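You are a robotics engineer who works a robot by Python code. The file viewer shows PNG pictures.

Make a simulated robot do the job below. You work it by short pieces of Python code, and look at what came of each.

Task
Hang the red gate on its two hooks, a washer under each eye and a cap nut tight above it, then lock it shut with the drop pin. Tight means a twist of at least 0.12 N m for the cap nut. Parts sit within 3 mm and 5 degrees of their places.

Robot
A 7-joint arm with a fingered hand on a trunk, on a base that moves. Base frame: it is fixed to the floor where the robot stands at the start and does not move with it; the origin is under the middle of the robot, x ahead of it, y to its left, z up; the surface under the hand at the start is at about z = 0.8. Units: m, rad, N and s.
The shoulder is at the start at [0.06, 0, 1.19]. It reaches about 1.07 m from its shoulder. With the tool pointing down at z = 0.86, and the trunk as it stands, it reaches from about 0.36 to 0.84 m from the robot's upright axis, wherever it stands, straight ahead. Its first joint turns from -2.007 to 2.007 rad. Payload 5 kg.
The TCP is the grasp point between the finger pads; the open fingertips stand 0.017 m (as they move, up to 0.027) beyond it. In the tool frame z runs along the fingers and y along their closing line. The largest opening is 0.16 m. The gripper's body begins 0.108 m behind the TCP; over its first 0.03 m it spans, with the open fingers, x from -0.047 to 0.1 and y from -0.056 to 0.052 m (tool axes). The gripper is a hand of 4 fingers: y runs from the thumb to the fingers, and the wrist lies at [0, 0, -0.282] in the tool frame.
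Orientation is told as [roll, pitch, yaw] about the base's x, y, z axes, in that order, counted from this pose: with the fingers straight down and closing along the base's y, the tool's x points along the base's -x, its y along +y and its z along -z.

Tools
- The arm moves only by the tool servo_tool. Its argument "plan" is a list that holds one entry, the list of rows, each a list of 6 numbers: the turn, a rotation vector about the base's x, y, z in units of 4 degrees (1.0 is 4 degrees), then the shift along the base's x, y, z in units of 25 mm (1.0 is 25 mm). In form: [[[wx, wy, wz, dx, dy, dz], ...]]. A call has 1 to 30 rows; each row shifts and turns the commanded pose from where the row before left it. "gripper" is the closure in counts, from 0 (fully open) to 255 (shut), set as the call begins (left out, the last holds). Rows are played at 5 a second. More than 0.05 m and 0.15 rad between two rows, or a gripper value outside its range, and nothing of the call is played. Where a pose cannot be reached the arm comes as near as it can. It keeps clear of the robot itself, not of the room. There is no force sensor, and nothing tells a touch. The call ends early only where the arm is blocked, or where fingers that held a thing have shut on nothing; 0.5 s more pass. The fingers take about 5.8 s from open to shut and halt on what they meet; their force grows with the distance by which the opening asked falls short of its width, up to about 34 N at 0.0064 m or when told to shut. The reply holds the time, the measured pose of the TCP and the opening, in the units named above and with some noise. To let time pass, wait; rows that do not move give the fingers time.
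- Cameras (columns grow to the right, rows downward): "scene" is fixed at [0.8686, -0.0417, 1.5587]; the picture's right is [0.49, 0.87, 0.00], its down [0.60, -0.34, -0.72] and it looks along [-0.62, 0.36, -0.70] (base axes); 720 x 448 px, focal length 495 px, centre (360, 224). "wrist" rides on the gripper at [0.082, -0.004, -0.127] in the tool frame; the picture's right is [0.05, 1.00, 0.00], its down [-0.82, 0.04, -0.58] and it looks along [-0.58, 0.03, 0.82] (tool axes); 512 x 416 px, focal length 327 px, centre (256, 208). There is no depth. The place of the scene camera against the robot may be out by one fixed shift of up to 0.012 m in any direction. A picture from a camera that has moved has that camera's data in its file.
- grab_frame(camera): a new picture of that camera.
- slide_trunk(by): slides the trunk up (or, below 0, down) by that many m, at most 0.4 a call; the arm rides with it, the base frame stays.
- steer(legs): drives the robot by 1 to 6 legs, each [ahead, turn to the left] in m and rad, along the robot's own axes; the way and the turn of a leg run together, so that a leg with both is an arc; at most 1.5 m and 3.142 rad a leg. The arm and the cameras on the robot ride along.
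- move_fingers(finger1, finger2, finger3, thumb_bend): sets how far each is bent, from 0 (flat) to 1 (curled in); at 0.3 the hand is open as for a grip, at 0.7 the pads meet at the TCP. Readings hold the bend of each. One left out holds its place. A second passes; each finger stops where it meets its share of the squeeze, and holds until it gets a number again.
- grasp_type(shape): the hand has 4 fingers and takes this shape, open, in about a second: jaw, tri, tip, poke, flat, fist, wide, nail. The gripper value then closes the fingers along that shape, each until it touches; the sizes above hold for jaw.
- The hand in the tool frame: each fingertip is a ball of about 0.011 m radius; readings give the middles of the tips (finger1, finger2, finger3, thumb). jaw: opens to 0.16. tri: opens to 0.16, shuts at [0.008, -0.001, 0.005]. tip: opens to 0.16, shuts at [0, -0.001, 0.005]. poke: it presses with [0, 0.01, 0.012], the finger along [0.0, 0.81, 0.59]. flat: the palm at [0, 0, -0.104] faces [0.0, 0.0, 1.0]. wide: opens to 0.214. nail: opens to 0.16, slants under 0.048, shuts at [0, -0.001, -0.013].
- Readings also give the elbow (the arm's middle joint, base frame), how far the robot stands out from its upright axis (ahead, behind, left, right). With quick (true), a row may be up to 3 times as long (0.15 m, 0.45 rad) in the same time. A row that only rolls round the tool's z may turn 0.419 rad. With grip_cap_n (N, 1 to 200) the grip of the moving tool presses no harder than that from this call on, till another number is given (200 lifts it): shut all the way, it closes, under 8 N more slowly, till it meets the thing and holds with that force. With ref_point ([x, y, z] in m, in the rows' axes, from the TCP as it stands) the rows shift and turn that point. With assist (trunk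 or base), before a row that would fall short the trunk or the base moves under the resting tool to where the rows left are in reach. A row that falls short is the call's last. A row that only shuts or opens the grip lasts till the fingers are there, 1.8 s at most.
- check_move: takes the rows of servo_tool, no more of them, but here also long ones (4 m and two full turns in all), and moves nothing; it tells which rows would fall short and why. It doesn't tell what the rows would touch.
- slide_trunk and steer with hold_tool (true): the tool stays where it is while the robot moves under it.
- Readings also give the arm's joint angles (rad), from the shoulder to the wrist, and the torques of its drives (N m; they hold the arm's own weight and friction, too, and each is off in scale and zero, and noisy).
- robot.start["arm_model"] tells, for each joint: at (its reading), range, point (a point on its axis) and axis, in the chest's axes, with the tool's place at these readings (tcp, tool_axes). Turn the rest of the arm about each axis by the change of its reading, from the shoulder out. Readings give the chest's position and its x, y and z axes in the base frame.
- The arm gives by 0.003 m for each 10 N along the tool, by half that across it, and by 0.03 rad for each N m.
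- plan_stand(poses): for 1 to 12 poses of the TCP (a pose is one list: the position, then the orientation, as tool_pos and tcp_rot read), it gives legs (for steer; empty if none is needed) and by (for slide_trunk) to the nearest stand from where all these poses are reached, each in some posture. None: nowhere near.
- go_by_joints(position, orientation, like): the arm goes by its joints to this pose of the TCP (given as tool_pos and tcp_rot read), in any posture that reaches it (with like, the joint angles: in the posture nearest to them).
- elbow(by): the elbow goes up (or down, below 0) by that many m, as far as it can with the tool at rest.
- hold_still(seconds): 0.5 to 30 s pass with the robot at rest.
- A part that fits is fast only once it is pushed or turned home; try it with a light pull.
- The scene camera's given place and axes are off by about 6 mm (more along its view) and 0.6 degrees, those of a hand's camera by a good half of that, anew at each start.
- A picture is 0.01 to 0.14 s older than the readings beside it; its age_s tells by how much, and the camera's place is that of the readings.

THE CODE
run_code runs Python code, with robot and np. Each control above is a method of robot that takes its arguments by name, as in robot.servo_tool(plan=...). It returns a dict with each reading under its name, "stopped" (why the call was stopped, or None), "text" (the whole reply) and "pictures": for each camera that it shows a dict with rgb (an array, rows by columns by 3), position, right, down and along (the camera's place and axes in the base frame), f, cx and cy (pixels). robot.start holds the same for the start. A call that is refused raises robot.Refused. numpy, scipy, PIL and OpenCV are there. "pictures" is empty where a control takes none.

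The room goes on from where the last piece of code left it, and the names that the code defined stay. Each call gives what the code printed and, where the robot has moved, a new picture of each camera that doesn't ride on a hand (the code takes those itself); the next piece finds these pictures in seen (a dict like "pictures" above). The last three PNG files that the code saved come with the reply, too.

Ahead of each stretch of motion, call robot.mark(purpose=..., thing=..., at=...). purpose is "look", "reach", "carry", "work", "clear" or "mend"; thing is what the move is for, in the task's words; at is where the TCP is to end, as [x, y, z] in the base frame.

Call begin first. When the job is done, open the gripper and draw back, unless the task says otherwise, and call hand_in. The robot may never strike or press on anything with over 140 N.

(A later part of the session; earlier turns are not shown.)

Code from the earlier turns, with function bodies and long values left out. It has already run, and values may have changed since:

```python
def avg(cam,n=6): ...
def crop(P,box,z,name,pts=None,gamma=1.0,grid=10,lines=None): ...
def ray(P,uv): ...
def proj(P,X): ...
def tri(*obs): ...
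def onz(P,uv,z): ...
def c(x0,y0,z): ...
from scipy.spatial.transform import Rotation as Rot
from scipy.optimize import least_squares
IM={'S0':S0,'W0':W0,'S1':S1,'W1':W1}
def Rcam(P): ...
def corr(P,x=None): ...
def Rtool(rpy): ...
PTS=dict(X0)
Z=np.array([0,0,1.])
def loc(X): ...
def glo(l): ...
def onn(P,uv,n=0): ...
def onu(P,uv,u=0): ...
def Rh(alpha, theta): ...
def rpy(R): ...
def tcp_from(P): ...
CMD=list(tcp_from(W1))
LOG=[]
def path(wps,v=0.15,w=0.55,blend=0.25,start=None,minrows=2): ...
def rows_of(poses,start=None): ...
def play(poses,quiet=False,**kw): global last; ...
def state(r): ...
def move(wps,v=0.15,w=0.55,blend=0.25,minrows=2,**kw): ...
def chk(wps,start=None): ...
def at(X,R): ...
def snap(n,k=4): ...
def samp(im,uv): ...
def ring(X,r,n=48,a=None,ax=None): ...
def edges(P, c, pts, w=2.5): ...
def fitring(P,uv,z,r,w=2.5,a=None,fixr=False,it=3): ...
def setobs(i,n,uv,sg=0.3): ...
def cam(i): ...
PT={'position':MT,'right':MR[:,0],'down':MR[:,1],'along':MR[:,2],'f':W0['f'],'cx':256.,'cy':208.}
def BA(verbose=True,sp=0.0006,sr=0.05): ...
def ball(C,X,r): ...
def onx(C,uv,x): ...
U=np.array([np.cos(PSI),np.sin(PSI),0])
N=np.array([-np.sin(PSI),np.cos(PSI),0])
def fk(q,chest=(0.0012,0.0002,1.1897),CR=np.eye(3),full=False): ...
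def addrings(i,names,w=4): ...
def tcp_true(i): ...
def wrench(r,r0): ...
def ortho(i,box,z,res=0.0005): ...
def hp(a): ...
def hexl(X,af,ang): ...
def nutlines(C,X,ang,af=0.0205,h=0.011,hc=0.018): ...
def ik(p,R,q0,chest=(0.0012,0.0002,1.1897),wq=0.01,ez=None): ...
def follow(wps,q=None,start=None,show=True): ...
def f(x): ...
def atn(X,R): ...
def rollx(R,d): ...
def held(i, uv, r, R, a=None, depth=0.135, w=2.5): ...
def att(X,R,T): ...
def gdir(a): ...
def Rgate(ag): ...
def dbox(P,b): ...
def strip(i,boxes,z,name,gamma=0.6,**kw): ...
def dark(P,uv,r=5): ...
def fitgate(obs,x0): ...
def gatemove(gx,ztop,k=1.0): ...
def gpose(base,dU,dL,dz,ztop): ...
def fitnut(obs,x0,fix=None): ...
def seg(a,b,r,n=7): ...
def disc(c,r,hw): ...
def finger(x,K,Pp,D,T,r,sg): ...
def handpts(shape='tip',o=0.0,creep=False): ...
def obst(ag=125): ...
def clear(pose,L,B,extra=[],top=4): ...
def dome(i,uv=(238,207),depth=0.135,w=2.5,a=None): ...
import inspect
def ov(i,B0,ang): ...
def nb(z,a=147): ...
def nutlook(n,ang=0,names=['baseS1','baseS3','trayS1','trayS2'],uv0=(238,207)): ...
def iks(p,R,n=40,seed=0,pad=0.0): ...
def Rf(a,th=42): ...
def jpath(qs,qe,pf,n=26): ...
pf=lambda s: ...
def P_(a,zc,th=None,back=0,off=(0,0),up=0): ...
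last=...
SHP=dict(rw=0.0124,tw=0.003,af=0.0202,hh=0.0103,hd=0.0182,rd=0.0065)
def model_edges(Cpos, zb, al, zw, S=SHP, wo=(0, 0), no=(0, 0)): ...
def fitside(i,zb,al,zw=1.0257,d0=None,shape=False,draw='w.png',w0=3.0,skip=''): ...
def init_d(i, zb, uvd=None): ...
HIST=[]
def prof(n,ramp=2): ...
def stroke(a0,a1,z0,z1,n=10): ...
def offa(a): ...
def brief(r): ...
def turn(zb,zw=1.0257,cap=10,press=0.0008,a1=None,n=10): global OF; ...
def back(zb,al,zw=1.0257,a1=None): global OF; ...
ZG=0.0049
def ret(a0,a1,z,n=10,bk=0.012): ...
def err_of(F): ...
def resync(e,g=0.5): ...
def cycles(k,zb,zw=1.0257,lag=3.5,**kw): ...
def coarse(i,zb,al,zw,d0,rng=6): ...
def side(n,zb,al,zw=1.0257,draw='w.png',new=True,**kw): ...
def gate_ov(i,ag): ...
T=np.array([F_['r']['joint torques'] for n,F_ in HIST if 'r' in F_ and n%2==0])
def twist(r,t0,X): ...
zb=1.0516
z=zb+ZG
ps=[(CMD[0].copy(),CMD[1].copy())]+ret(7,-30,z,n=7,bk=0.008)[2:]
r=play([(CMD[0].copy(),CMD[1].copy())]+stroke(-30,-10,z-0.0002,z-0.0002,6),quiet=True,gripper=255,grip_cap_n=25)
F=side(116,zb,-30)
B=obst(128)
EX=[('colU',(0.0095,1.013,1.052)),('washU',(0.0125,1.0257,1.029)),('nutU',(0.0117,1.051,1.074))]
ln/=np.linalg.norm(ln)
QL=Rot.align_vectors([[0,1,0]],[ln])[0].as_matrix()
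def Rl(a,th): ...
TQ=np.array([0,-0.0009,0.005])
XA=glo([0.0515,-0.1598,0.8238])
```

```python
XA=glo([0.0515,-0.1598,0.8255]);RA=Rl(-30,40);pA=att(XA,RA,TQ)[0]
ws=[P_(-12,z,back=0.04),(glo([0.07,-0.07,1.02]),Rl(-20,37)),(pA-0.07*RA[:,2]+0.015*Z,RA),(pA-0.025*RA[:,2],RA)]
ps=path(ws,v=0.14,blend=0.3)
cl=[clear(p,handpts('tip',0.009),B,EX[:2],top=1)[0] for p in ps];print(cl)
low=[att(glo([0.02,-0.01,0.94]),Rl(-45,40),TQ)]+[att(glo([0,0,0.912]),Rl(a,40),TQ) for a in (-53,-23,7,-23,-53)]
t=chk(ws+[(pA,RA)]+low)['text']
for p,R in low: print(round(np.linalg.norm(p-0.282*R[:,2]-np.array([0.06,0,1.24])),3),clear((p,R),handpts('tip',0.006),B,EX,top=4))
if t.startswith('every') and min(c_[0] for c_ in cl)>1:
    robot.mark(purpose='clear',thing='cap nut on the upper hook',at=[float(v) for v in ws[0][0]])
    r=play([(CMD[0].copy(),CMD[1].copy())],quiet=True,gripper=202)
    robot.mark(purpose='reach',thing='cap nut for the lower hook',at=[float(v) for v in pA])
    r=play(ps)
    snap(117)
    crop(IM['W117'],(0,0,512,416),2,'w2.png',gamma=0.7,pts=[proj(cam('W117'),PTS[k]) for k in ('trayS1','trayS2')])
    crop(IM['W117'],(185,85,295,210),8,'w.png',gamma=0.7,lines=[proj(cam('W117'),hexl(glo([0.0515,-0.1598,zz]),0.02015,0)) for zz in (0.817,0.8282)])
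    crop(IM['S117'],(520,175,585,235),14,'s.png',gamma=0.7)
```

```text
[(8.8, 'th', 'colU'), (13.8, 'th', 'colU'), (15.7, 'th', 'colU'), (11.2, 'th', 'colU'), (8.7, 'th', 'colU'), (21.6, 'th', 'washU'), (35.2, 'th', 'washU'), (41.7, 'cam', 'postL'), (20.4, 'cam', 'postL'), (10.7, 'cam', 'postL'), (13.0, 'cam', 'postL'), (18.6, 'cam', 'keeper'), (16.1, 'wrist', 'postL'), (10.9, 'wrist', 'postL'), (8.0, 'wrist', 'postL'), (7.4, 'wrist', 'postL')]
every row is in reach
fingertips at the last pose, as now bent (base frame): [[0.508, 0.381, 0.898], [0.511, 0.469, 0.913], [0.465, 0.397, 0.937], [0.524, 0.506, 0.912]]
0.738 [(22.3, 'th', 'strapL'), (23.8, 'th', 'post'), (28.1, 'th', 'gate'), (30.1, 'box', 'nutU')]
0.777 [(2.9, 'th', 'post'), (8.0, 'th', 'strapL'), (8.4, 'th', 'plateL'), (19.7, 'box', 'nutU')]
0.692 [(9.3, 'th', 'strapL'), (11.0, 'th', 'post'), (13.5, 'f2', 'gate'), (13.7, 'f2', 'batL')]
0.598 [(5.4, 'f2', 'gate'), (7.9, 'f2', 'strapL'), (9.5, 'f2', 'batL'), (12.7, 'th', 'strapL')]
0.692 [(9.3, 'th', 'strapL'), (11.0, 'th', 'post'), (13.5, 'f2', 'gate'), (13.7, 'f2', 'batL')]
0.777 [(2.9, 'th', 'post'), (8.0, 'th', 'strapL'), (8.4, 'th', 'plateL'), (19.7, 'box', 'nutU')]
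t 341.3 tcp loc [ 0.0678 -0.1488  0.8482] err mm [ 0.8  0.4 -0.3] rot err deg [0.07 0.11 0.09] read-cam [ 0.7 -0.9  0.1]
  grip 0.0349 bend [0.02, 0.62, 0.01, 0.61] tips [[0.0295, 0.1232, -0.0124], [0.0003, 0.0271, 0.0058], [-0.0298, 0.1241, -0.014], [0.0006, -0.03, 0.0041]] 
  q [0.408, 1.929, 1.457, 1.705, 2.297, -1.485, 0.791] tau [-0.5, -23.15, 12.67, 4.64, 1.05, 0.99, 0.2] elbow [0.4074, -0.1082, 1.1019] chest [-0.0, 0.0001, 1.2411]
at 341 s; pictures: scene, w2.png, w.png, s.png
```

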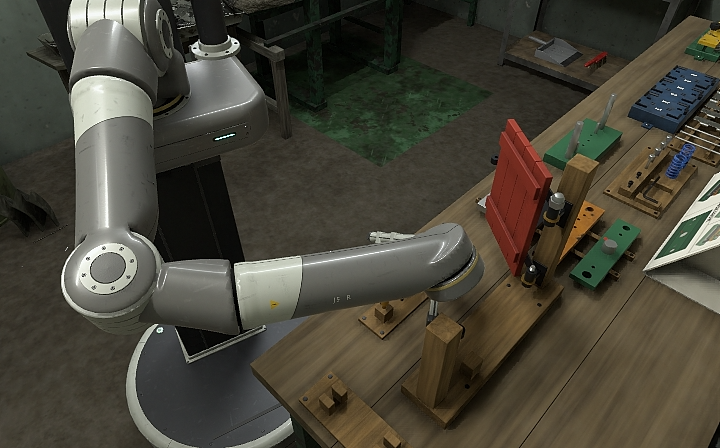

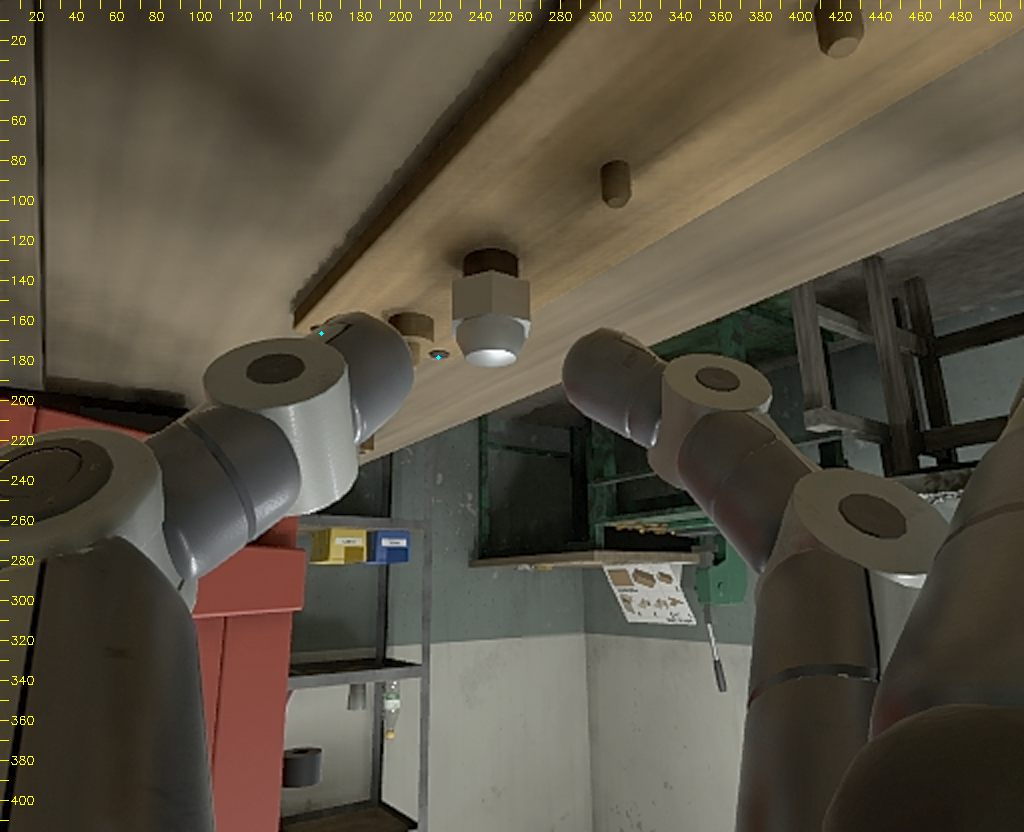

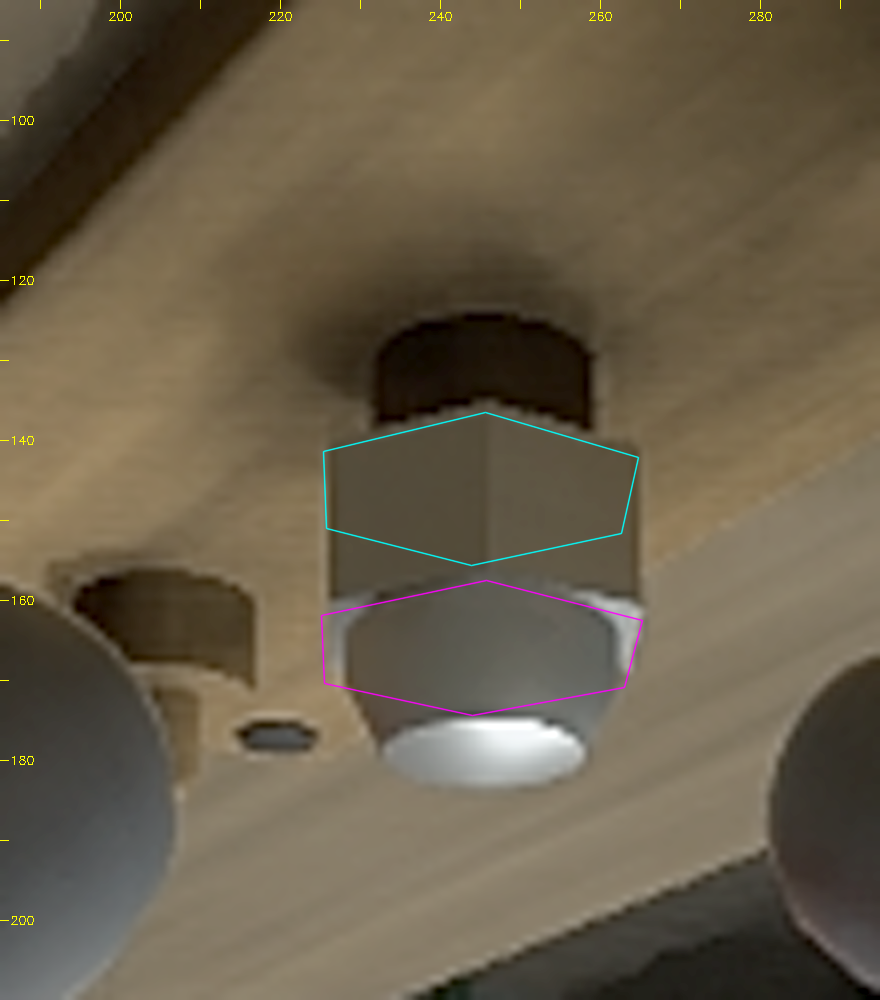

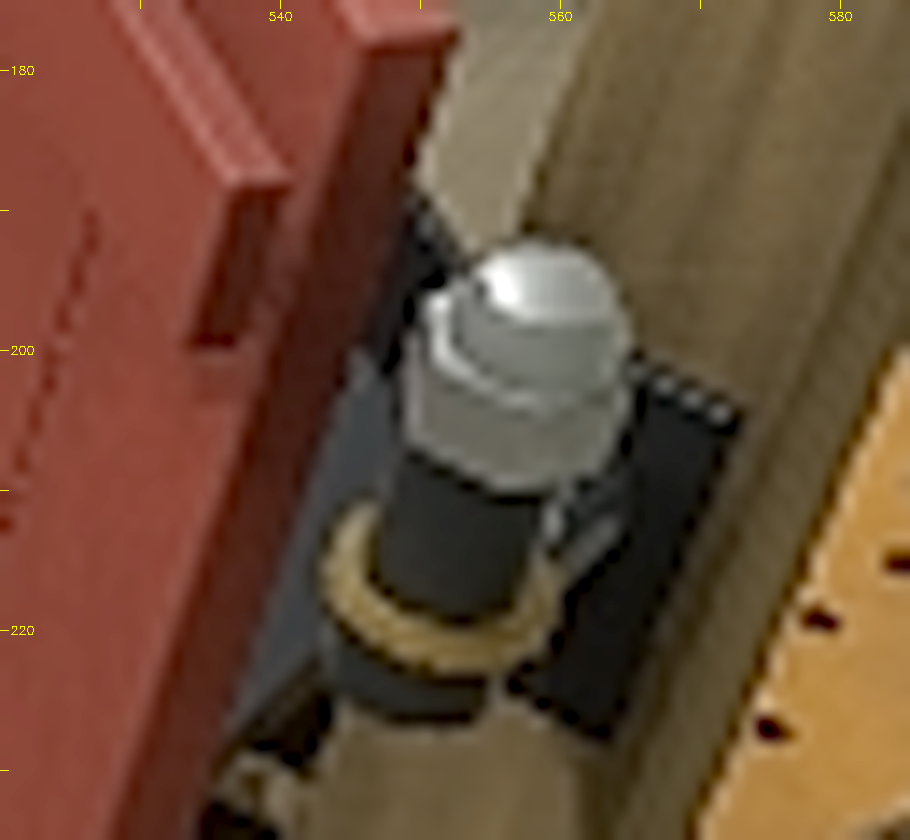

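```python
def nut_edges(v,S=SHP,sides=True):
    ac=np.arctan2(v[1],v[0]);E=[];e=lambda a:np.array([np.cos(a),np.sin(a),0]);rc=S['af']/np.sqrt(3)
    for a in ac+np.radians(np.linspace(-110,110,30)): E.append((e(a)*S['rd']+Z*S['hd'],e(a+np.pi/2)))
    for k in range(6):
        a0=k*np.pi/3;A,Bq=rc*e(a0),rc*e(a0+np.pi/3);f=np.cos(a0+np.pi/6-ac);f0=np.cos(a0-np.pi/6-ac)
        if f>0.35:
            for t in np.linspace(0.1,0.8,10) if f0>0.35 else np.linspace(0.2,0.9,10): E.append((A+(Bq-A)*t,(Bq-A)/rc))
        if min(f,f0)>0.25 or (sides and max(f,f0)>0.07 and min(f,f0)<0.07):
            for t in np.linspace(0.15,0.85,7): E.append((A+Z*S['hh']*t,Z))
    return np.array([q[0] for q in E]),np.array([q[1] for q in E])
def nutfit(i,X0,Q0,st=0.01,sp=0.002,sides=True,draw='w.png'):
    # X0,Q0: bottom centre and axes of the nut in the tool frame
    C=corr(PT);Pn,Tn=nut_edges(Q0.T@(C['position']-X0),sides=sides);x=np.zeros(6)
    def pose(x): return X0+x[:3],Q0@Rot.from_rotvec(x[3:]).as_matrix()
    def geo(x):
        X,Q=pose(x);uv=proj(C,X+Pn@Q.T);t=proj(C,X+(Pn+1e-4*Tn)@Q.T)-uv;nn=np.c_[-t[:,1],t[:,0]];return uv,nn/np.linalg.norm(nn,axis=1)[:,None]
    uv,nn=geo(x);g=np.arange(-6,6.1,0.5);Sft=np.array([[a,b] for a in g for b in g]);q=uv[None]+Sft[:,None]
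    s=Sft[np.sqrt(np.linalg.norm(samp(IM[i]['rgb'],q+0.7*nn)-samp(IM[i]['rgb'],q-0.7*nn),axis=-1)).sum(1).argmax()]
    x[:3]=(s[0]*C['right']+s[1]*C['down'])*((X0-C['position'])@C['along'])/C['f']
    for w in (2.2,1.8,1.5,1.2):
        uv,nn=geo(x);e,g=edges(IM[i],uv-nn,uv,w);wt=np.sqrt(np.clip(g/20,0,1))
        s=least_squares(lambda x:np.r_[((geo(x)[0]-e)*nn).sum(1)*wt/0.3,x[:3]/sp,x[3:5]/np.radians(st),x[5]/0.2],x,x_scale=[1e-3]*3+[0.05]*3,loss='soft_l1');x=s.x
    X,Q=pose(x);u=proj(C,X)
    if draw: crop(IM[i],(u[0]-55,u[1]-65,u[0]+55,u[1]+55),8,draw,gamma=0.6,pts=geo(x)[0])
    print(i,'shift mm',(x[:3]*1000).round(2),'rot deg',np.degrees(x[3:]).round(1),'res',(np.median(abs(s.fun[:len(e)]))*0.3).round(2))
    return X,Q
def Qn(al): return np.array([gdir(al),np.cross(Z,gdir(al)),Z]).T
_,Rt=tcp_from(IM['W117'])
X,Q=nutfit('W117',Rt.T@(glo([0.0515,-0.1598,0.817])-CMD[0]),Rt.T@Qn(-30),sp=0.001)
NA=CMD[0]+Rt@X;print('nut bottom in commanded coords',loc(NA))
nutfit('W117',X,Q,st=10,draw=None)
for a,th in ((-30,40),(-28,40),(-28,38),(-27,38)):
    print(a,th,clear(att(NA+0.0085*Z,Rl(a,th),TQ),handpts('tip',0.008),B,top=8))
    print('    ',clear(att(glo([0,0,0.912]),Rl(-53,th),TQ),handpts('tip',0.006),B,EX,top=4))
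```

```text
W117 shift mm [-1.01  1.04  3.  ] rot deg [ 0.  -0.   0.6] res 0.1
nut bottom in commanded coords [ 0.0498 -0.1622  0.8154]
W117 shift mm [ 0.03 -0.03  0.48] rot deg [ 0.1 -1.3 -0.1] res 0.09
-30 40 [(-2.5, 'th', 'tray'), (-0.6, 'f2', 'tray'), (2.0, 'th', 'table'), (3.9, 'f2', 'table'), (9.1, 'wrist', 'postL'), (10.8, 'f1', 'table'), (28.0, 'wrist', 'keeper'), (29.7, 'f1', 'pin')]
     [(2.9, 'th', 'post'), (8.0, 'th', 'strapL'), (8.4, 'th', 'plateL'), (19.7, 'box', 'nutU')]
-28 40 [(-2.5, 'th', 'tray'), (-0.5, 'f2', 'tray'), (2.0, 'th', 'table'), (3.9, 'f2', 'table'), (10.3, 'wrist', 'postL'), (10.8, 'f1', 'table'), (30.3, 'wrist', 'keeper'), (30.4, 'f1', 'pin')]
     [(2.9, 'th', 'post'), (8.0, 'th', 'strapL'), (8.4, 'th', 'plateL'), (19.7, 'box', 'nutU')]
-28 38 [(-2.7, 'th', 'tray'), (-0.7, 'f2', 'tray'), (1.8, 'th', 'table'), (3.8, 'f2', 'table'), (12.1, 'f1', 'table'), (20.0, 'wrist', 'postL'), (32.7, 'f1', 'pin'), (35.1, 'palm', 'pin')]
     [(3.1, 'th', 'post'), (8.0, 'th', 'strapL'), (8.6, 'th', 'plateL'), (14.6, 'box', 'nutU')]
-27 38 [(-2.7, 'th', 'tray'), (-0.6, 'f2', 'tray'), (1.8, 'th', 'table'), (3.8, 'f2', 'table'), (12.1, 'f1', 'table'), (20.7, 'wrist', 'postL'), (33.2, 'f1', 'pin'), (34.5, 'palm', 'pin')]
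     [(3.1, 'th', 'post'), (8.0, 'th', 'strapL'), (8.6, 'th', 'plateL'), (14.6, 'box', 'nutU')]
at 341 s; pictures: w.png
```

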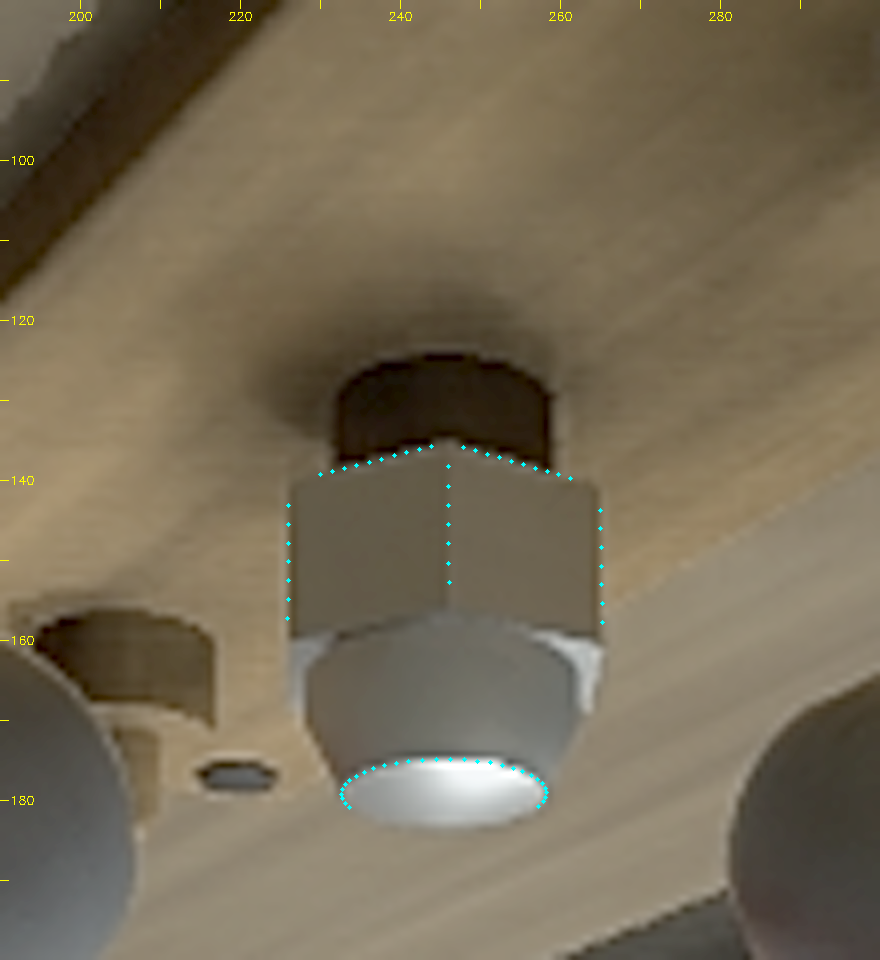

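```python
vw=cam('W117')['position']-NA;vw/=np.linalg.norm(vw)
NA2=NA+0.0012*vw;print(loc(NA2))
RA=Rl(-30.5,38);pA=att(NA2+0.0085*Z,RA,TQ)[0]
r=move([(pA,RA)],v=0.035)
snap(118,3);_,Rt=tcp_from(IM['W118'])
X,Q=nutfit('W118',Rt.T@(NA2-CMD[0]),Rt.T@Qn(-30.5),sp=0.001)
print('grip point - nut bottom, loc mm',np.array([U,N,Z])@Rt@(TQ-X)*1000)
crop(IM['W118'],(130,100,350,260),5,'w2.png',gamma=0.7)
```

```text
[ 0.0507 -0.1616  0.8159]
t 343.2 tcp loc [ 0.0537 -0.1597  0.8299] err mm [0.8 0.2 1.5] rot err deg [ 0.45  0.32 -0.03] read-cam [-0.2 -0.4 -1.9]
  grip 0.0349 bend [0.02, 0.62, 0.01, 0.61] tips [[0.0295, 0.1232, -0.0124], [0.0003, 0.0271, 0.0058], [-0.0298, 0.1241, -0.014], [0.0006, -0.03, 0.0041]] 
  q [0.382, 1.939, 1.424, 1.721, 2.229, -1.438, 0.806] tau [-0.52, -23.68, 11.94, 4.66, 1.02, 0.74, 0.07] elbow [0.4069, -0.0993, 1.0938] chest [-0.0001, -0.0001, 1.2411]
W118 shift mm [-0.14 -1.22  0.8 ] rot deg [ 0. -0.  0.] res 0.1
grip point - nut bottom, loc mm [ 1.1177 -0.7015  9.1084]
at 343 s; pictures: scene, w.png, w2.png
```

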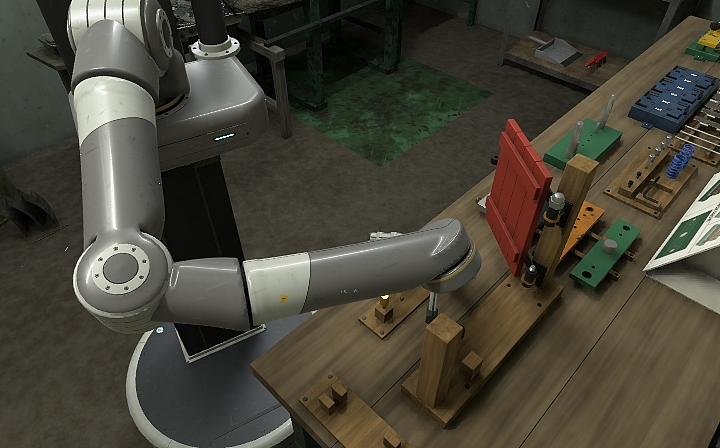

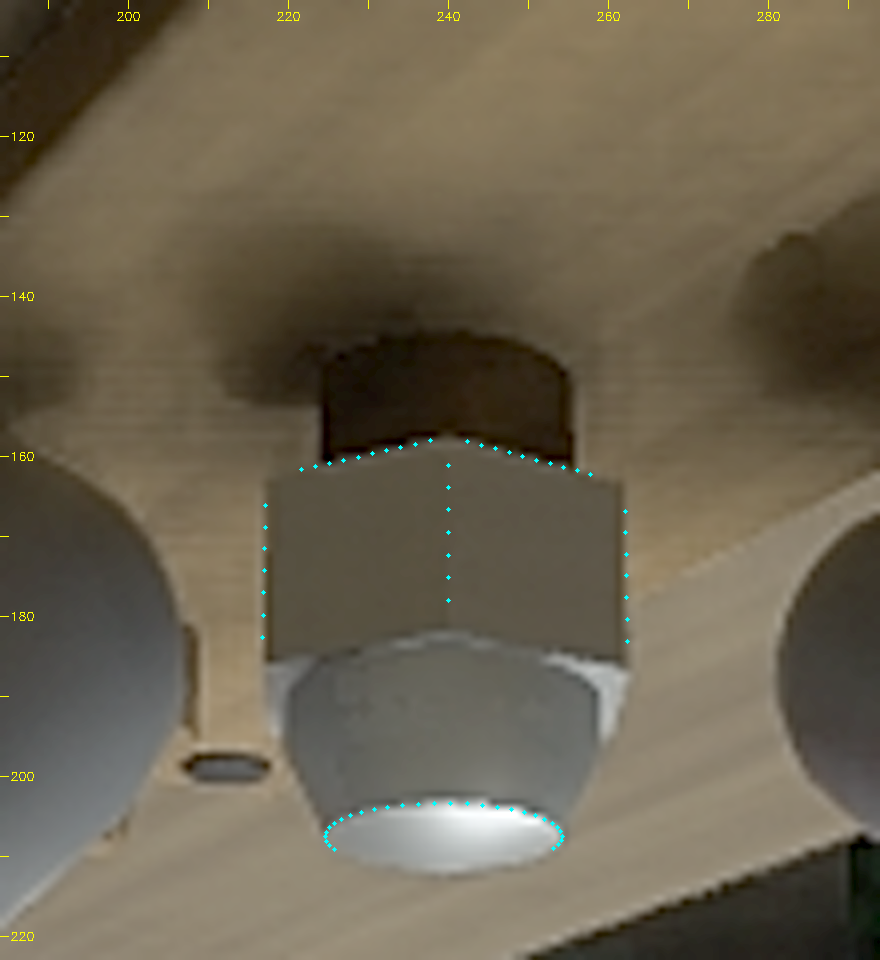

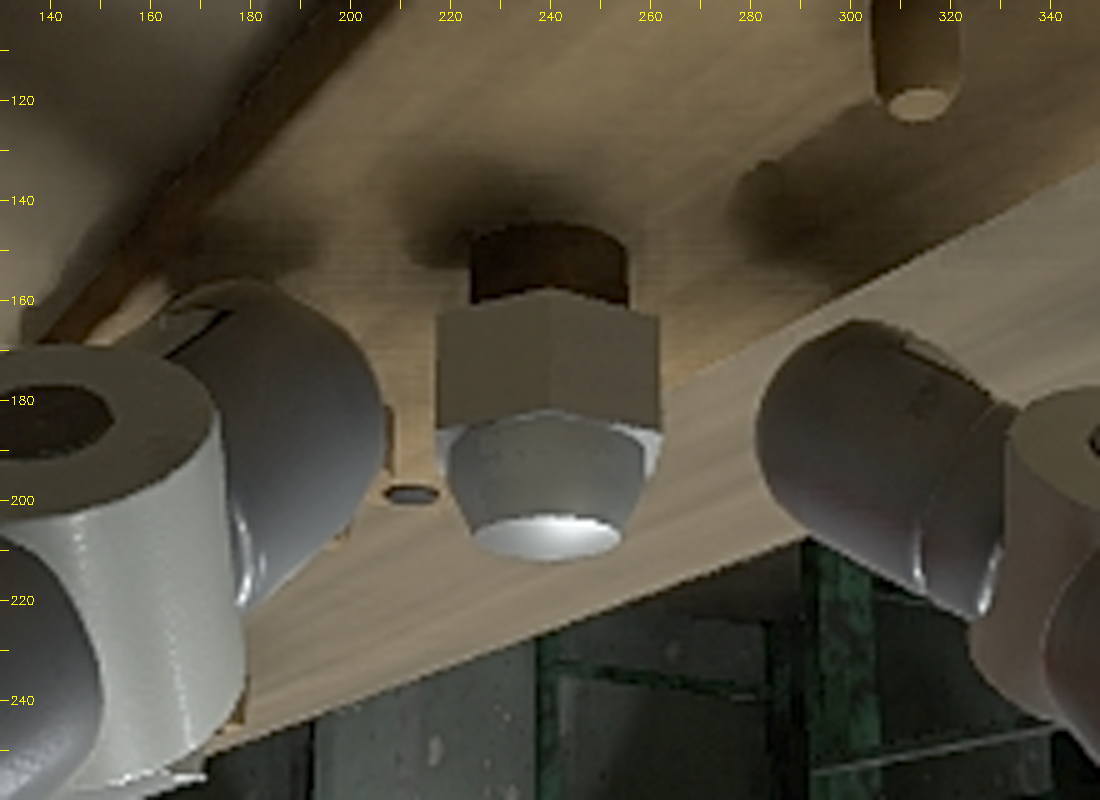

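```python
p1=CMD[0]-0.0009*U+0.0006*N-0.0016*Z
r=play([(p1,RA)],quiet=True);brief(r)
IM['W119']=avg('wrist',2);_,Rt=tcp_from(IM['W119'])
X,Q=nutfit('W119',X+Rt.T@(0.0009*U-0.0006*N+0.0016*Z),Rt.T@Qn(-30.5),sp=0.001,draw=None)
dd=np.array([U,N,Z])@Rt@(TQ-X)*1000;print(dd)
if abs(dd[:2]).max()<1.6 and 6<dd[2]<8.6:
    r=play([(p1,RA)],quiet=True,gripper=255,grip_cap_n=12);brief(r)
    IM['W120']=avg('wrist',1)
    if r['grip_width']<0.0195:
        robot.mark(purpose='carry',thing='cap nut for the lower hook',at=[float(v) for v in att(glo([0,0,0.915]),Rl(-53,38),TQ)[0]])
        r=move([(p1+0.02*Z,RA)],v=0.04)
    snap(121,3);_,Rt=tcp_from(IM['W121'])
    X1,Q1=nutfit('W121',X,Q,st=10,sp=0.001,sides=False)
    print('nut axis loc',np.array([U,N,Z])@Rt@Q1[:,2])
    crop(IM['W121'],(130,70,350,260),5,'w2.png',gamma=0.7)
```

```text
t 343.9 grip 0.0337 tips [0.0003, 0.0271, 0.0058] [-0.0006, -0.0281, 0.0035] q5 2.227 tau [-0.37, -22.06, 10.82, 4.22, 0.34, 0.61, 0.13] elb 1.094
W119 shift mm [0.53 0.28 1.21] rot deg [ 0.   0.  -1.2] res 0.15
[0.3496 0.3275 8.7739]
at 344 s; pictures: scene
```

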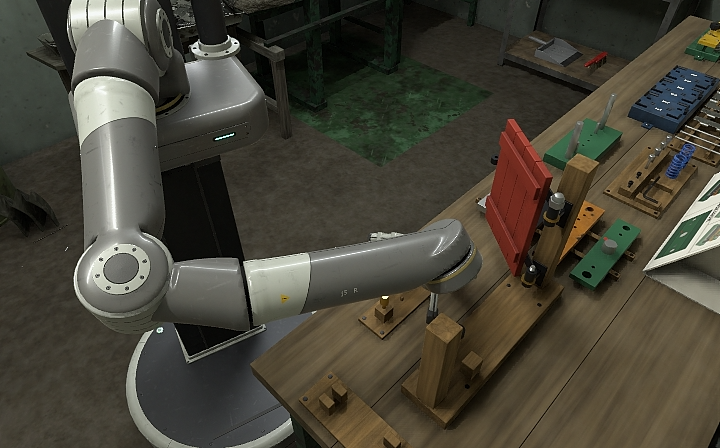

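```python
p1=CMD[0]+0.0014*Z
r=play([(p1,RA),(p1,RA)],quiet=True,gripper=255,grip_cap_n=10);brief(r)
IM['W120']=avg('wrist',1)
if r['grip_width']<0.0195:
    robot.mark(purpose='carry',thing='cap nut for the lower hook',at=[float(v) for v in att(glo([0,0,0.915]),Rl(-53,38),TQ)[0]])
    r=move([(p1+0.02*Z,RA)],v=0.04)
snap(121,3);_,Rt=tcp_from(IM['W121'])
X1,Q1=nutfit('W121',X,Q,st=10,sp=0.001,sides=False)
print('nut axis loc',np.array([U,N,Z])@Rt@Q1[:,2])
crop(IM['W121'],(130,70,350,260),5,'w2.png',gamma=0.7)
```

```text
t 344.8 grip 0.0164 tips [-0.0003, 0.0201, 0.0061] [0.0003, -0.021, 0.0055] q5 2.229 tau [-1.26, -23.51, 10.87, 4.42, 1.06, 0.2, 0.12] elb 1.0952
t 346.2 tcp loc [ 0.052  -0.1594  0.849 ] err mm [0.3 0.9 0.8] rot err deg [ 0.42  0.14 -0.01] read-cam [-0.4 -0.7 -0.9]
  grip 0.0167 bend [0.14, 0.66, 0.2, 0.66] tips [[0.0301, 0.1082, -0.0022], [0.0004, 0.0194, 0.006], [-0.0303, 0.1043, -0.0004], [0.0002, -0.0201, 0.0037]] 
  q [0.38, 1.918, 1.449, 1.742, 2.251, -1.459, 0.84] tau [-0.3, -23.64, 13.25, 4.15, 1.05, 0.87, 0.02] elbow [0.4089, -0.0981, 1.103] chest [-0.0, 0.0001, 1.2413]
W121 shift mm [0.39 1.4  0.02] rot deg [0.3 1.1 1.6] res 0.11
nut axis loc [0.0153 0.0045 0.9999]
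at 346 s; pictures: scene, w.png, w2.png
```

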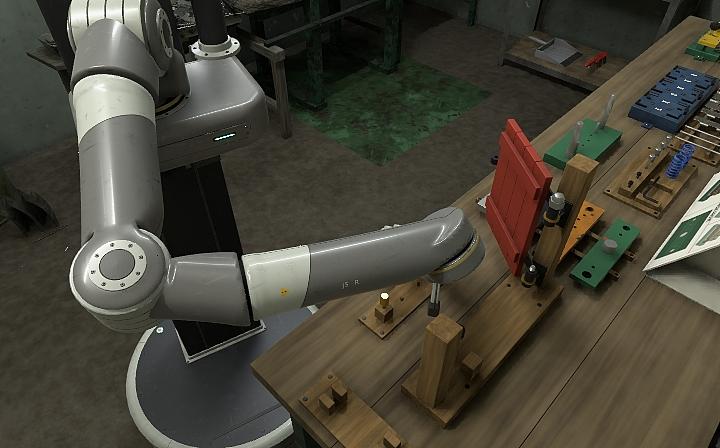

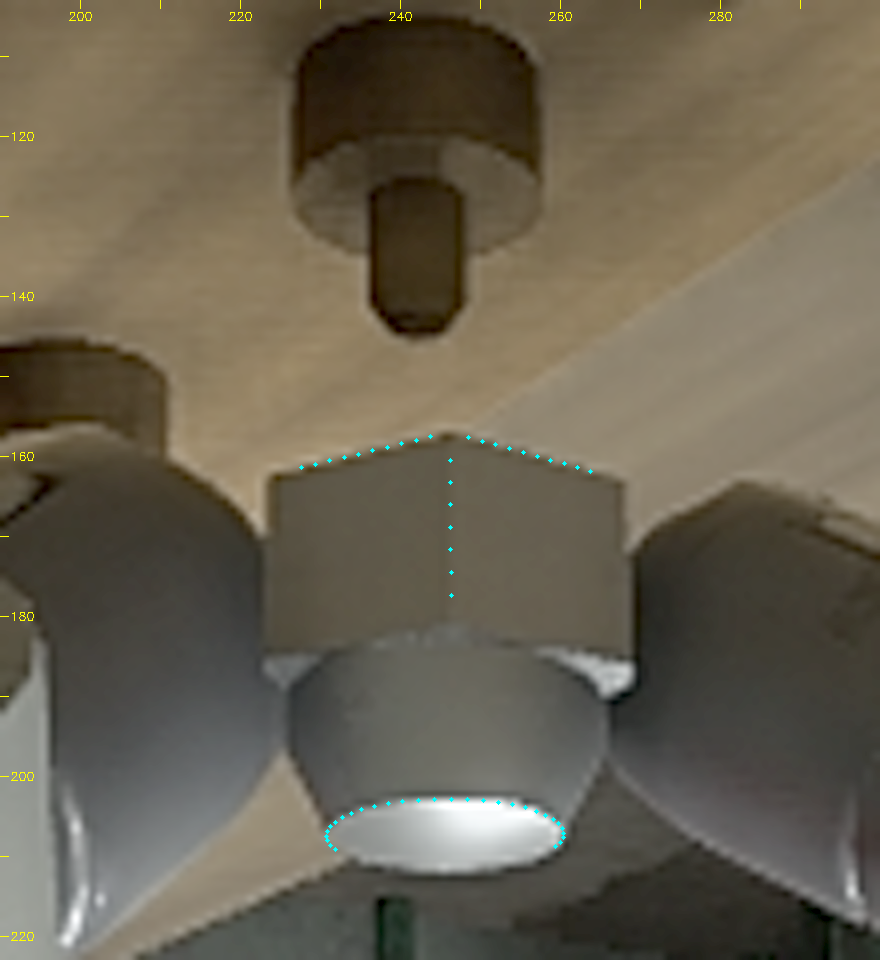

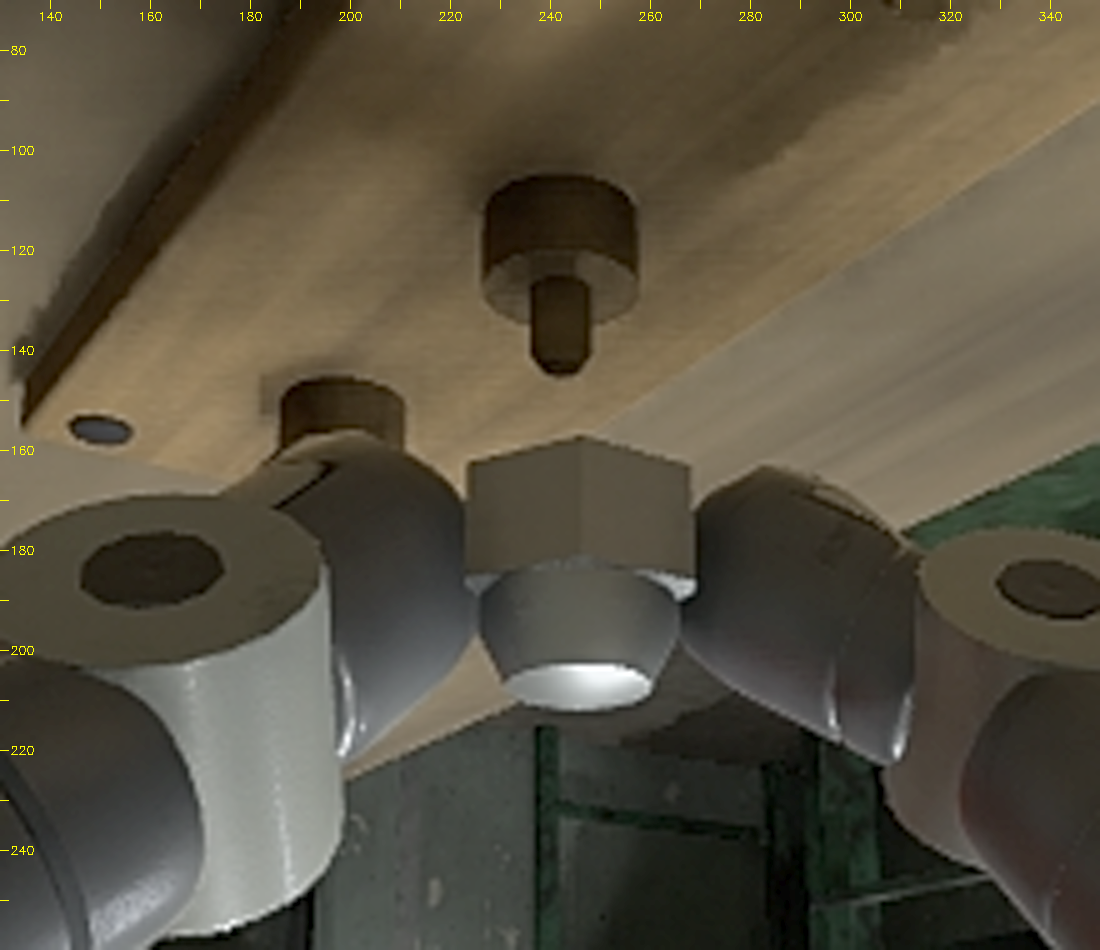

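```python
NB2=X1.copy()
def nl(u,n,z_,a): return att(glo([u,n,z_]),Rl(a,38),NB2)
ws=[nl(0.046,-0.145,0.88,-32),nl(0.03,-0.04,0.925,-43),nl(0.012,-0.003,0.923,-50),nl(-0.001,0.0003,0.918,-52)]
ps=path(ws,v=0.1,blend=0.4)
cl=[clear(p,handpts('tip',0.0,True),B,EX,top=1)[0] for p in ps];print(cl)
t=chk(ws+[nl(0,0,0.907,-52),nl(0,0,0.907,-22),nl(0,0,0.907,10)])['text']
if t.startswith('every') and min(c_[0] for c_ in cl)>3:
    r=play(ps)
    snap(122,3);_,Rt=tcp_from(IM['W122'])
    X2,Q2=nutfit('W122',X1,Q1,st=10,sp=0.001,sides=False,draw=None)
    print('nut axis loc',np.array([U,N,Z])@Rt@Q2[:,2])
    crop(IM['W122'],(0,0,512,416),2,'w2.png',gamma=0.7,pts=[proj(cam('W122'),PTS[k]) for k in ('hookL','baseS1','baseS3')])
    crop(IM['W122'],(190,55,300,220),6,'w.png',gamma=0.6,pts=[proj(cam('W122'),PTS[k]) for k in ('hookL',)])
    crop(IM['S122'],(480,220,600,320),8,'s.png',gamma=0.6)
```

```text
[(20.6, 'th', 'tray'), (27.7, 'th', 'tray'), (38.5, 'th', 'tray'), (37.8, 'cam', 'keeper'), (29.7, 'cam', 'keeper'), (28.0, 'cam', 'keeper'), (24.8, 'th', 'gate'), (19.9, 'palm', 'washU'), (15.1, 'palm', 'nutU'), (14.0, 'palm', 'nutU'), (14.4, 'th', 'gate'), (12.9, 'th', 'strapL'), (10.1, 'th', 'post'), (7.4, 'th', 'post'), (5.0, 'th', 'post')]
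every row is in reach
fingertips at the last pose, as now bent (base frame): [[0.414, 0.442, 0.907], [0.498, 0.483, 0.916], [0.412, 0.49, 0.942], [0.537, 0.488, 0.916]]
t 349.7 tcp loc [0.001  0.0031 0.9326] err mm [-0.1 -0.8  1.6] rot err deg [ 0.25 -0.11 -0.14] read-cam [-1.2  0.2 -2.3]
  grip 0.0166 bend [0.17, 0.66, 0.26, 0.66] tips [[0.0306, 0.1046, -0.0001], [0.0004, 0.0194, 0.006], [-0.0306, 0.0958, 0.0038], [0.0002, -0.0201, 0.0037]] 
  q [-0.3, 1.74, 1.724, 0.611, 2.742, -2.187, 0.499] tau [-0.56, -38.4, 7.83, 2.17, 0.94, 0.67, 0.1] elbow [0.4158, 0.1502, 1.1816] chest [-0.0, 0.0001, 1.2417]
W122 shift mm [ 0.58 -0.08 -0.82] rot deg [-0.6 -0.2 -0.1] res 0.1
nut axis loc [-0.0007  0.0076  1.    ]
at 350 s; pictures: scene, w2.png, w.png, s.png
```

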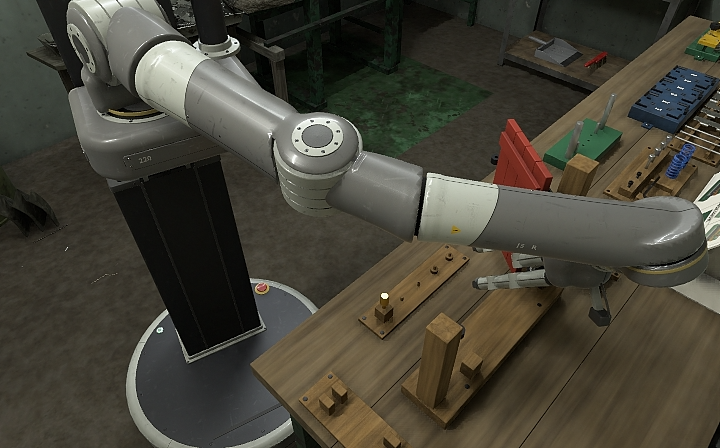

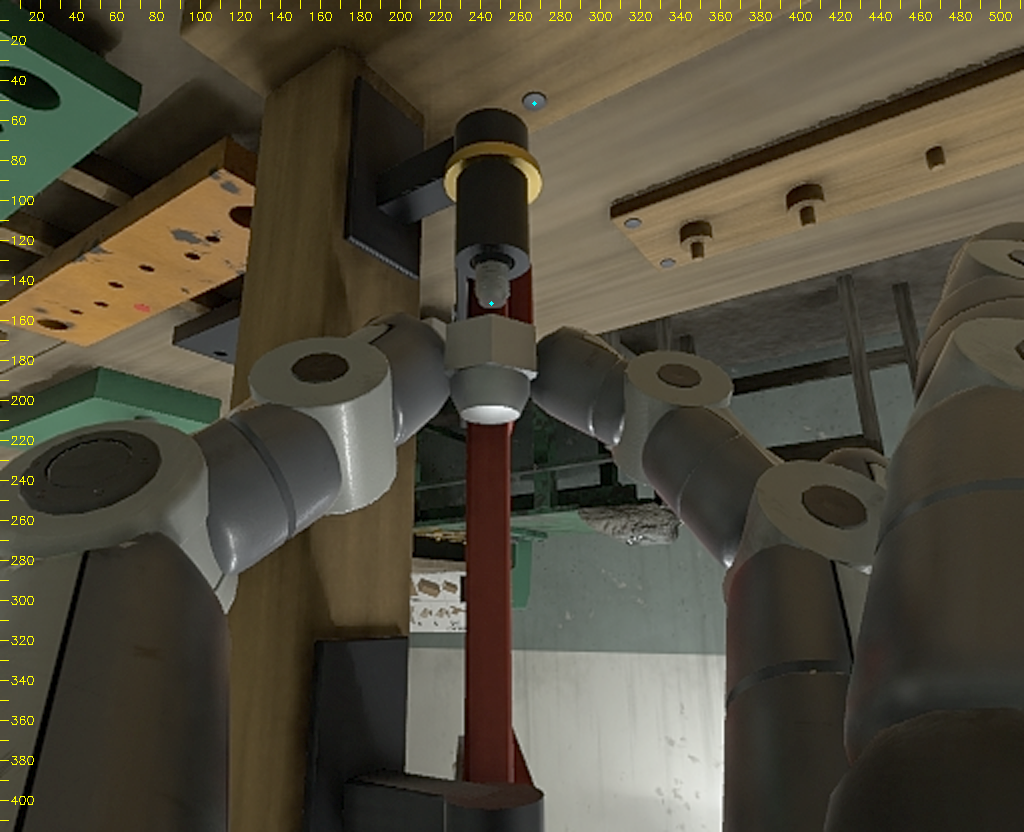

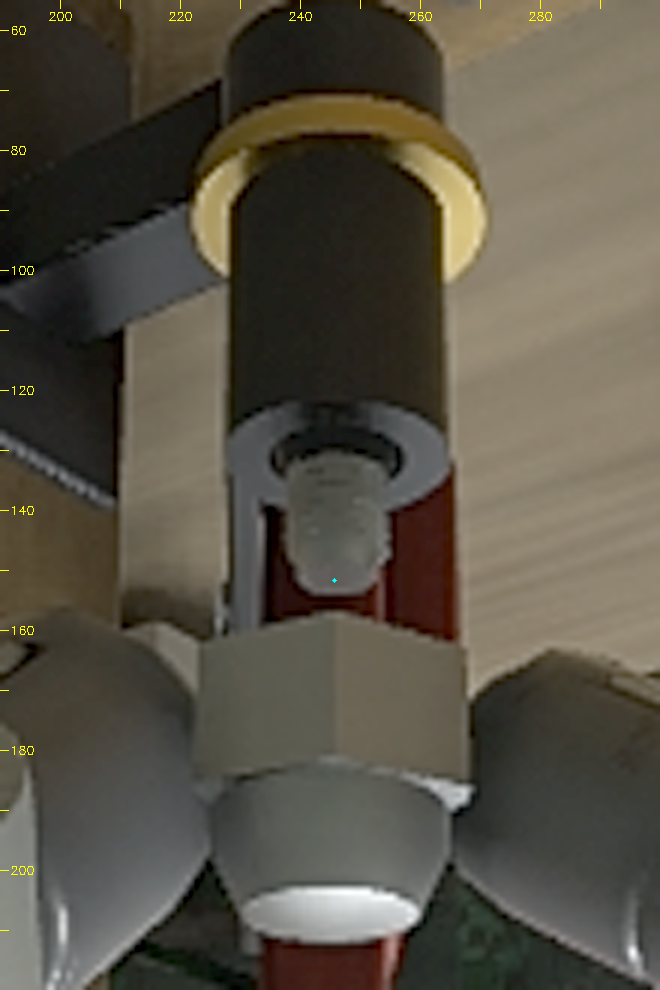

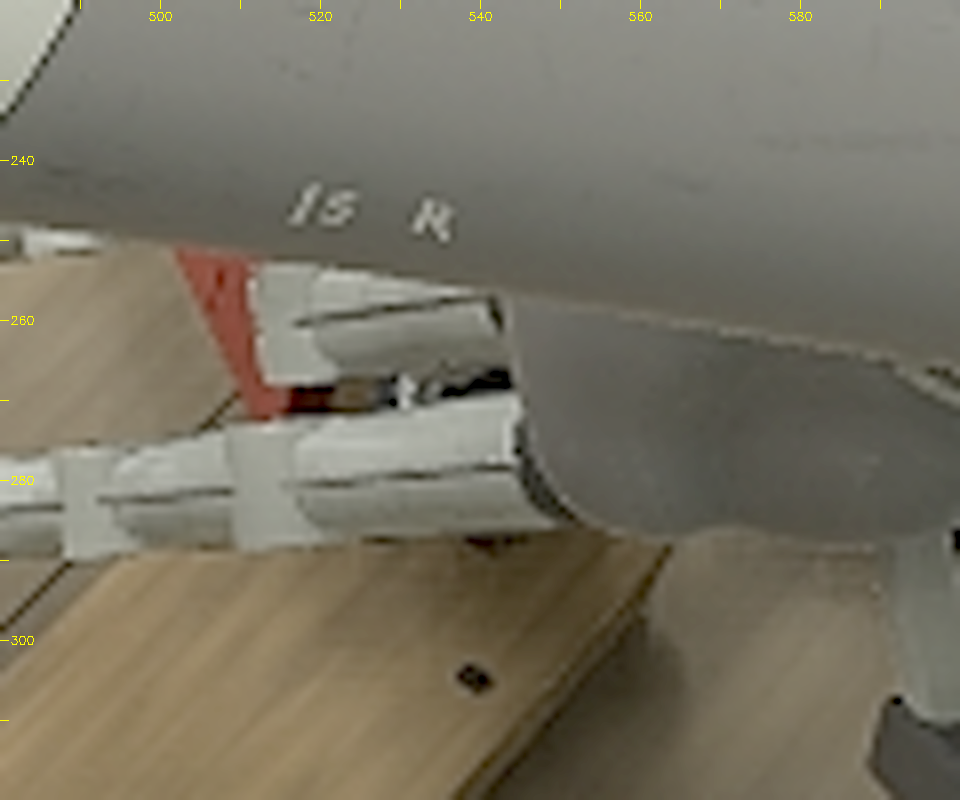

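```python
import io,contextlib
addrings('W122',['baseS1','trayS1','trayS2'],w=1.5)
uv,Xh,rr,e=fitring(IM['W122'],proj(cam('W122'),PTS['hookL']),0.9113,0.0031,w=2,a=np.radians(52+180+np.linspace(-75,75,20)),fixr=True);print(uv,proj(cam('W122'),PTS['hookL']),e);setobs('W122','hookL',uv,0.4)
with contextlib.redirect_stdout(io.StringIO()): BA(False,sp=0.001)
p,R=tcp_true('W122');rad=gdir(-52);lat=gdir(38)
def rl(v): return (np.array([v@rad,v@lat,v[2]])*1000).round(2)
print('BA true-cmd',rl(p-CMD[0]))
G=fitside('W122',0.919,-52,zw=0.8744,d0=loc(p)-loc(tcp_from(IM['W122'])[0]),skip='dbv',draw=None);print('washer only',rl(G['p']-CMD[0]),G['res'])
G=fitside('W122',loc(p+R@X2)[2],-53,zw=0.8744,d0=loc(p)-loc(tcp_from(IM['W122'])[0]));print('joint',rl(G['p']-CMD[0]),G['res'],G['zb'],G['al'],G['wo'])
for Xn in (X1,X2): print('nut bottom',rl(p+R@Xn-glo([0,0,0.9113])))
D_=[]
with contextlib.redirect_stdout(io.StringIO()):
    for n,F_ in HIST:
        if 87<=n<=113:
            Xb=F_['R'].T@(glo([0,0,F_['zb']])-F_['p']);Xf,_=nutfit('W%d'%n,Xb,F_['R'].T@Qn(F_['al']),sp=0.01,sides=n%2==1,draw=None);D_.append((n%2,(Xf-Xb)@corr(PT)['along']*1000))
D_=np.array(D_);print([(D_[D_[:,0]==k,1].mean().round(2),D_[D_[:,0]==k,1].std().round(2)) for k in (0,1)])
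for i,sd in (('W118',1),('W119',1),('W120',0),('W121',0),('W122',0),('W121',1),('W122',1)):
    Xf,_=nutfit(i,X1,tcp_from(IM['W121'])[1].T@Qn(-31),sp=0.01,sides=bool(sd),draw=None);print('   ',rl(R@(Xf-X1)))
```

```text
W122 baseS1 [0.2 0.1] 3.62 0.21
W122 trayS1 [ 0.5 -0.1] 4.35 0.2
W122 trayS2 [ 0.4 -0.3] 4.19 0.11
[246.0818 151.2421] [245.68   151.6583] 0.18275401148749865
BA true-cmd [0.15 0.53 1.69]
washer only [-0.71  0.34 -0.17] 0.0
joint [-0.56  1.23 -0.07] 0.11948062205342318 0.9181465065428114 -52.081882198843466 -0.0008931762733656505
nut bottom [-0.23 -0.51  8.38]
nut bottom [ 0.73 -0.63  8.67]
[(np.float64(-0.05), np.float64(0.17)), (np.float64(0.19), np.float64(0.1))]
W118 shift mm [-0.36 -2.7   0.34] rot deg [ 0.  -0.  -0.3] res 0.12
    [-0.57 -2.68 -0.14]
W119 shift mm [-0.4  -1.43 -0.06] rot deg [ 0.  -0.  -1.8] res 0.15
    [-0.32 -1.43  0.24]
W120 shift mm [ 0.43 -0.42 -0.07] rot deg [ 0.  -0.  -1.6] res 0.18
    [ 0.37 -0.43 -0.22]
W121 shift mm [0.05 0.1  0.2 ] rot deg [0.  0.  0.3] res 0.11
    [-0.08  0.11 -0.19]
W122 shift mm [ 0.67 -0.21 -0.74] rot deg [-0.   0.  -0.6] res 0.11
    [ 0.98 -0.24  0.17]
W121 shift mm [ 0.25  0.12 -0.13] rot deg [-0.   0.   0.1] res 0.12
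    [ 0.28  0.11 -0.05]
W122 shift mm [ 0.66 -0.21 -0.73] rot deg [-0.   0.  -0.6] res 0.11
    [ 0.96 -0.24  0.16]
at 350 s; pictures: w.png
```

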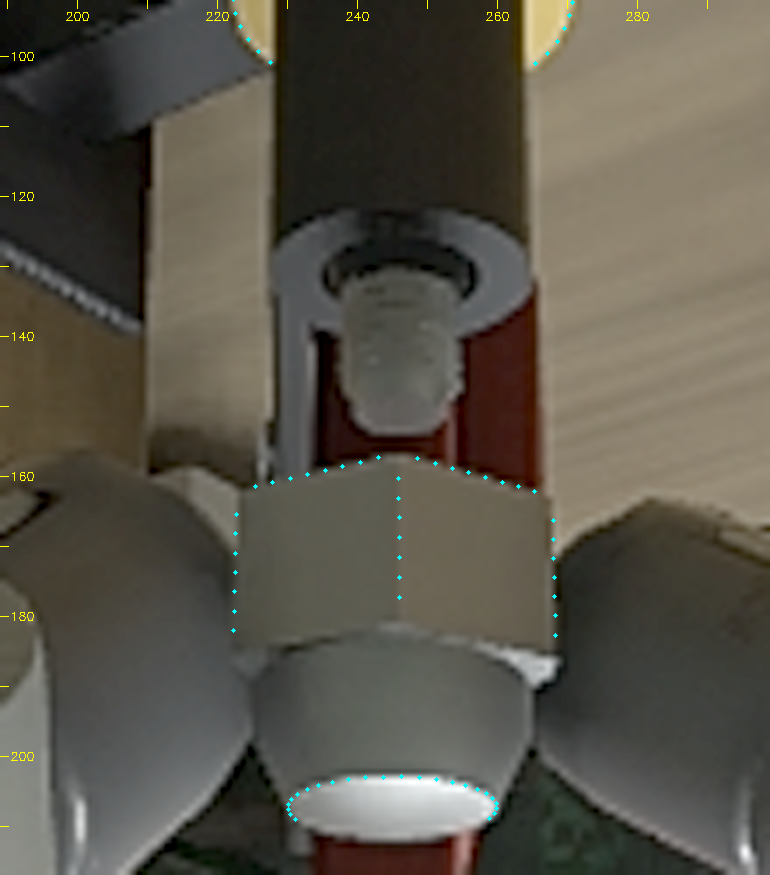

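```python
p0=CMD[0]+0.0004*lat;R0=CMD[1].copy()
r=move([(p0-0.004*Z,R0),(p0-0.0135*Z,R0)],v=0.018)
snap(123,3);_,Rt=tcp_from(IM['W123'])
X3,Q3=nutfit('W123',X2,Q2,st=10,sp=0.001,sides=False,draw='w2.png')
print('nut axis loc',np.array([U,N,Z])@Rt@Q3[:,2],twist(r,np.array(LOG[-2][0]['joint torques']),X3))
OF=np.zeros(2);F=side(123,0.9055,-52,zw=0.8744,new=False)
```

```text
t 351.2 tcp loc [0.0011 0.003  0.9192] err mm [ 0.  -0.5  1.8] rot err deg [ 0.28 -0.03 -0.28] read-cam [ 0.5 -0.3 -0.1]
  grip 0.0163 bend [0.15, 0.66, 0.21, 0.67] tips [[0.0303, 0.1072, -0.0001], [0.0004, 0.0194, 0.006], [-0.03, 0.1016, 0.001], [0.0002, -0.0201, 0.0037]] 
  q [-0.321, 1.791, 1.84, 0.585, 2.641, -2.224, 0.511] tau [-1.1, -38.08, 6.88, 3.72, 0.77, 0.74, 0.01] elbow [0.4082, 0.1559, 1.1685] chest [-0.0005, -0.0001, 1.2434]
W123 shift mm [-1.05  0.31  0.69] rot deg [ 0.2 -0.1  1.7] res 0.12
nut axis loc [0.0015 0.0053 1.    ] [ 0.1456  1.106  -1.5587  0.117 ]
123 zb 0.90576 al -53.7 res 0.11 true-cmd [0.8 0.2 0.9] nut in tool [1.9 0.6 8. ] wo -0.28
at 351 s; pictures: scene, w2.png, w.png
```

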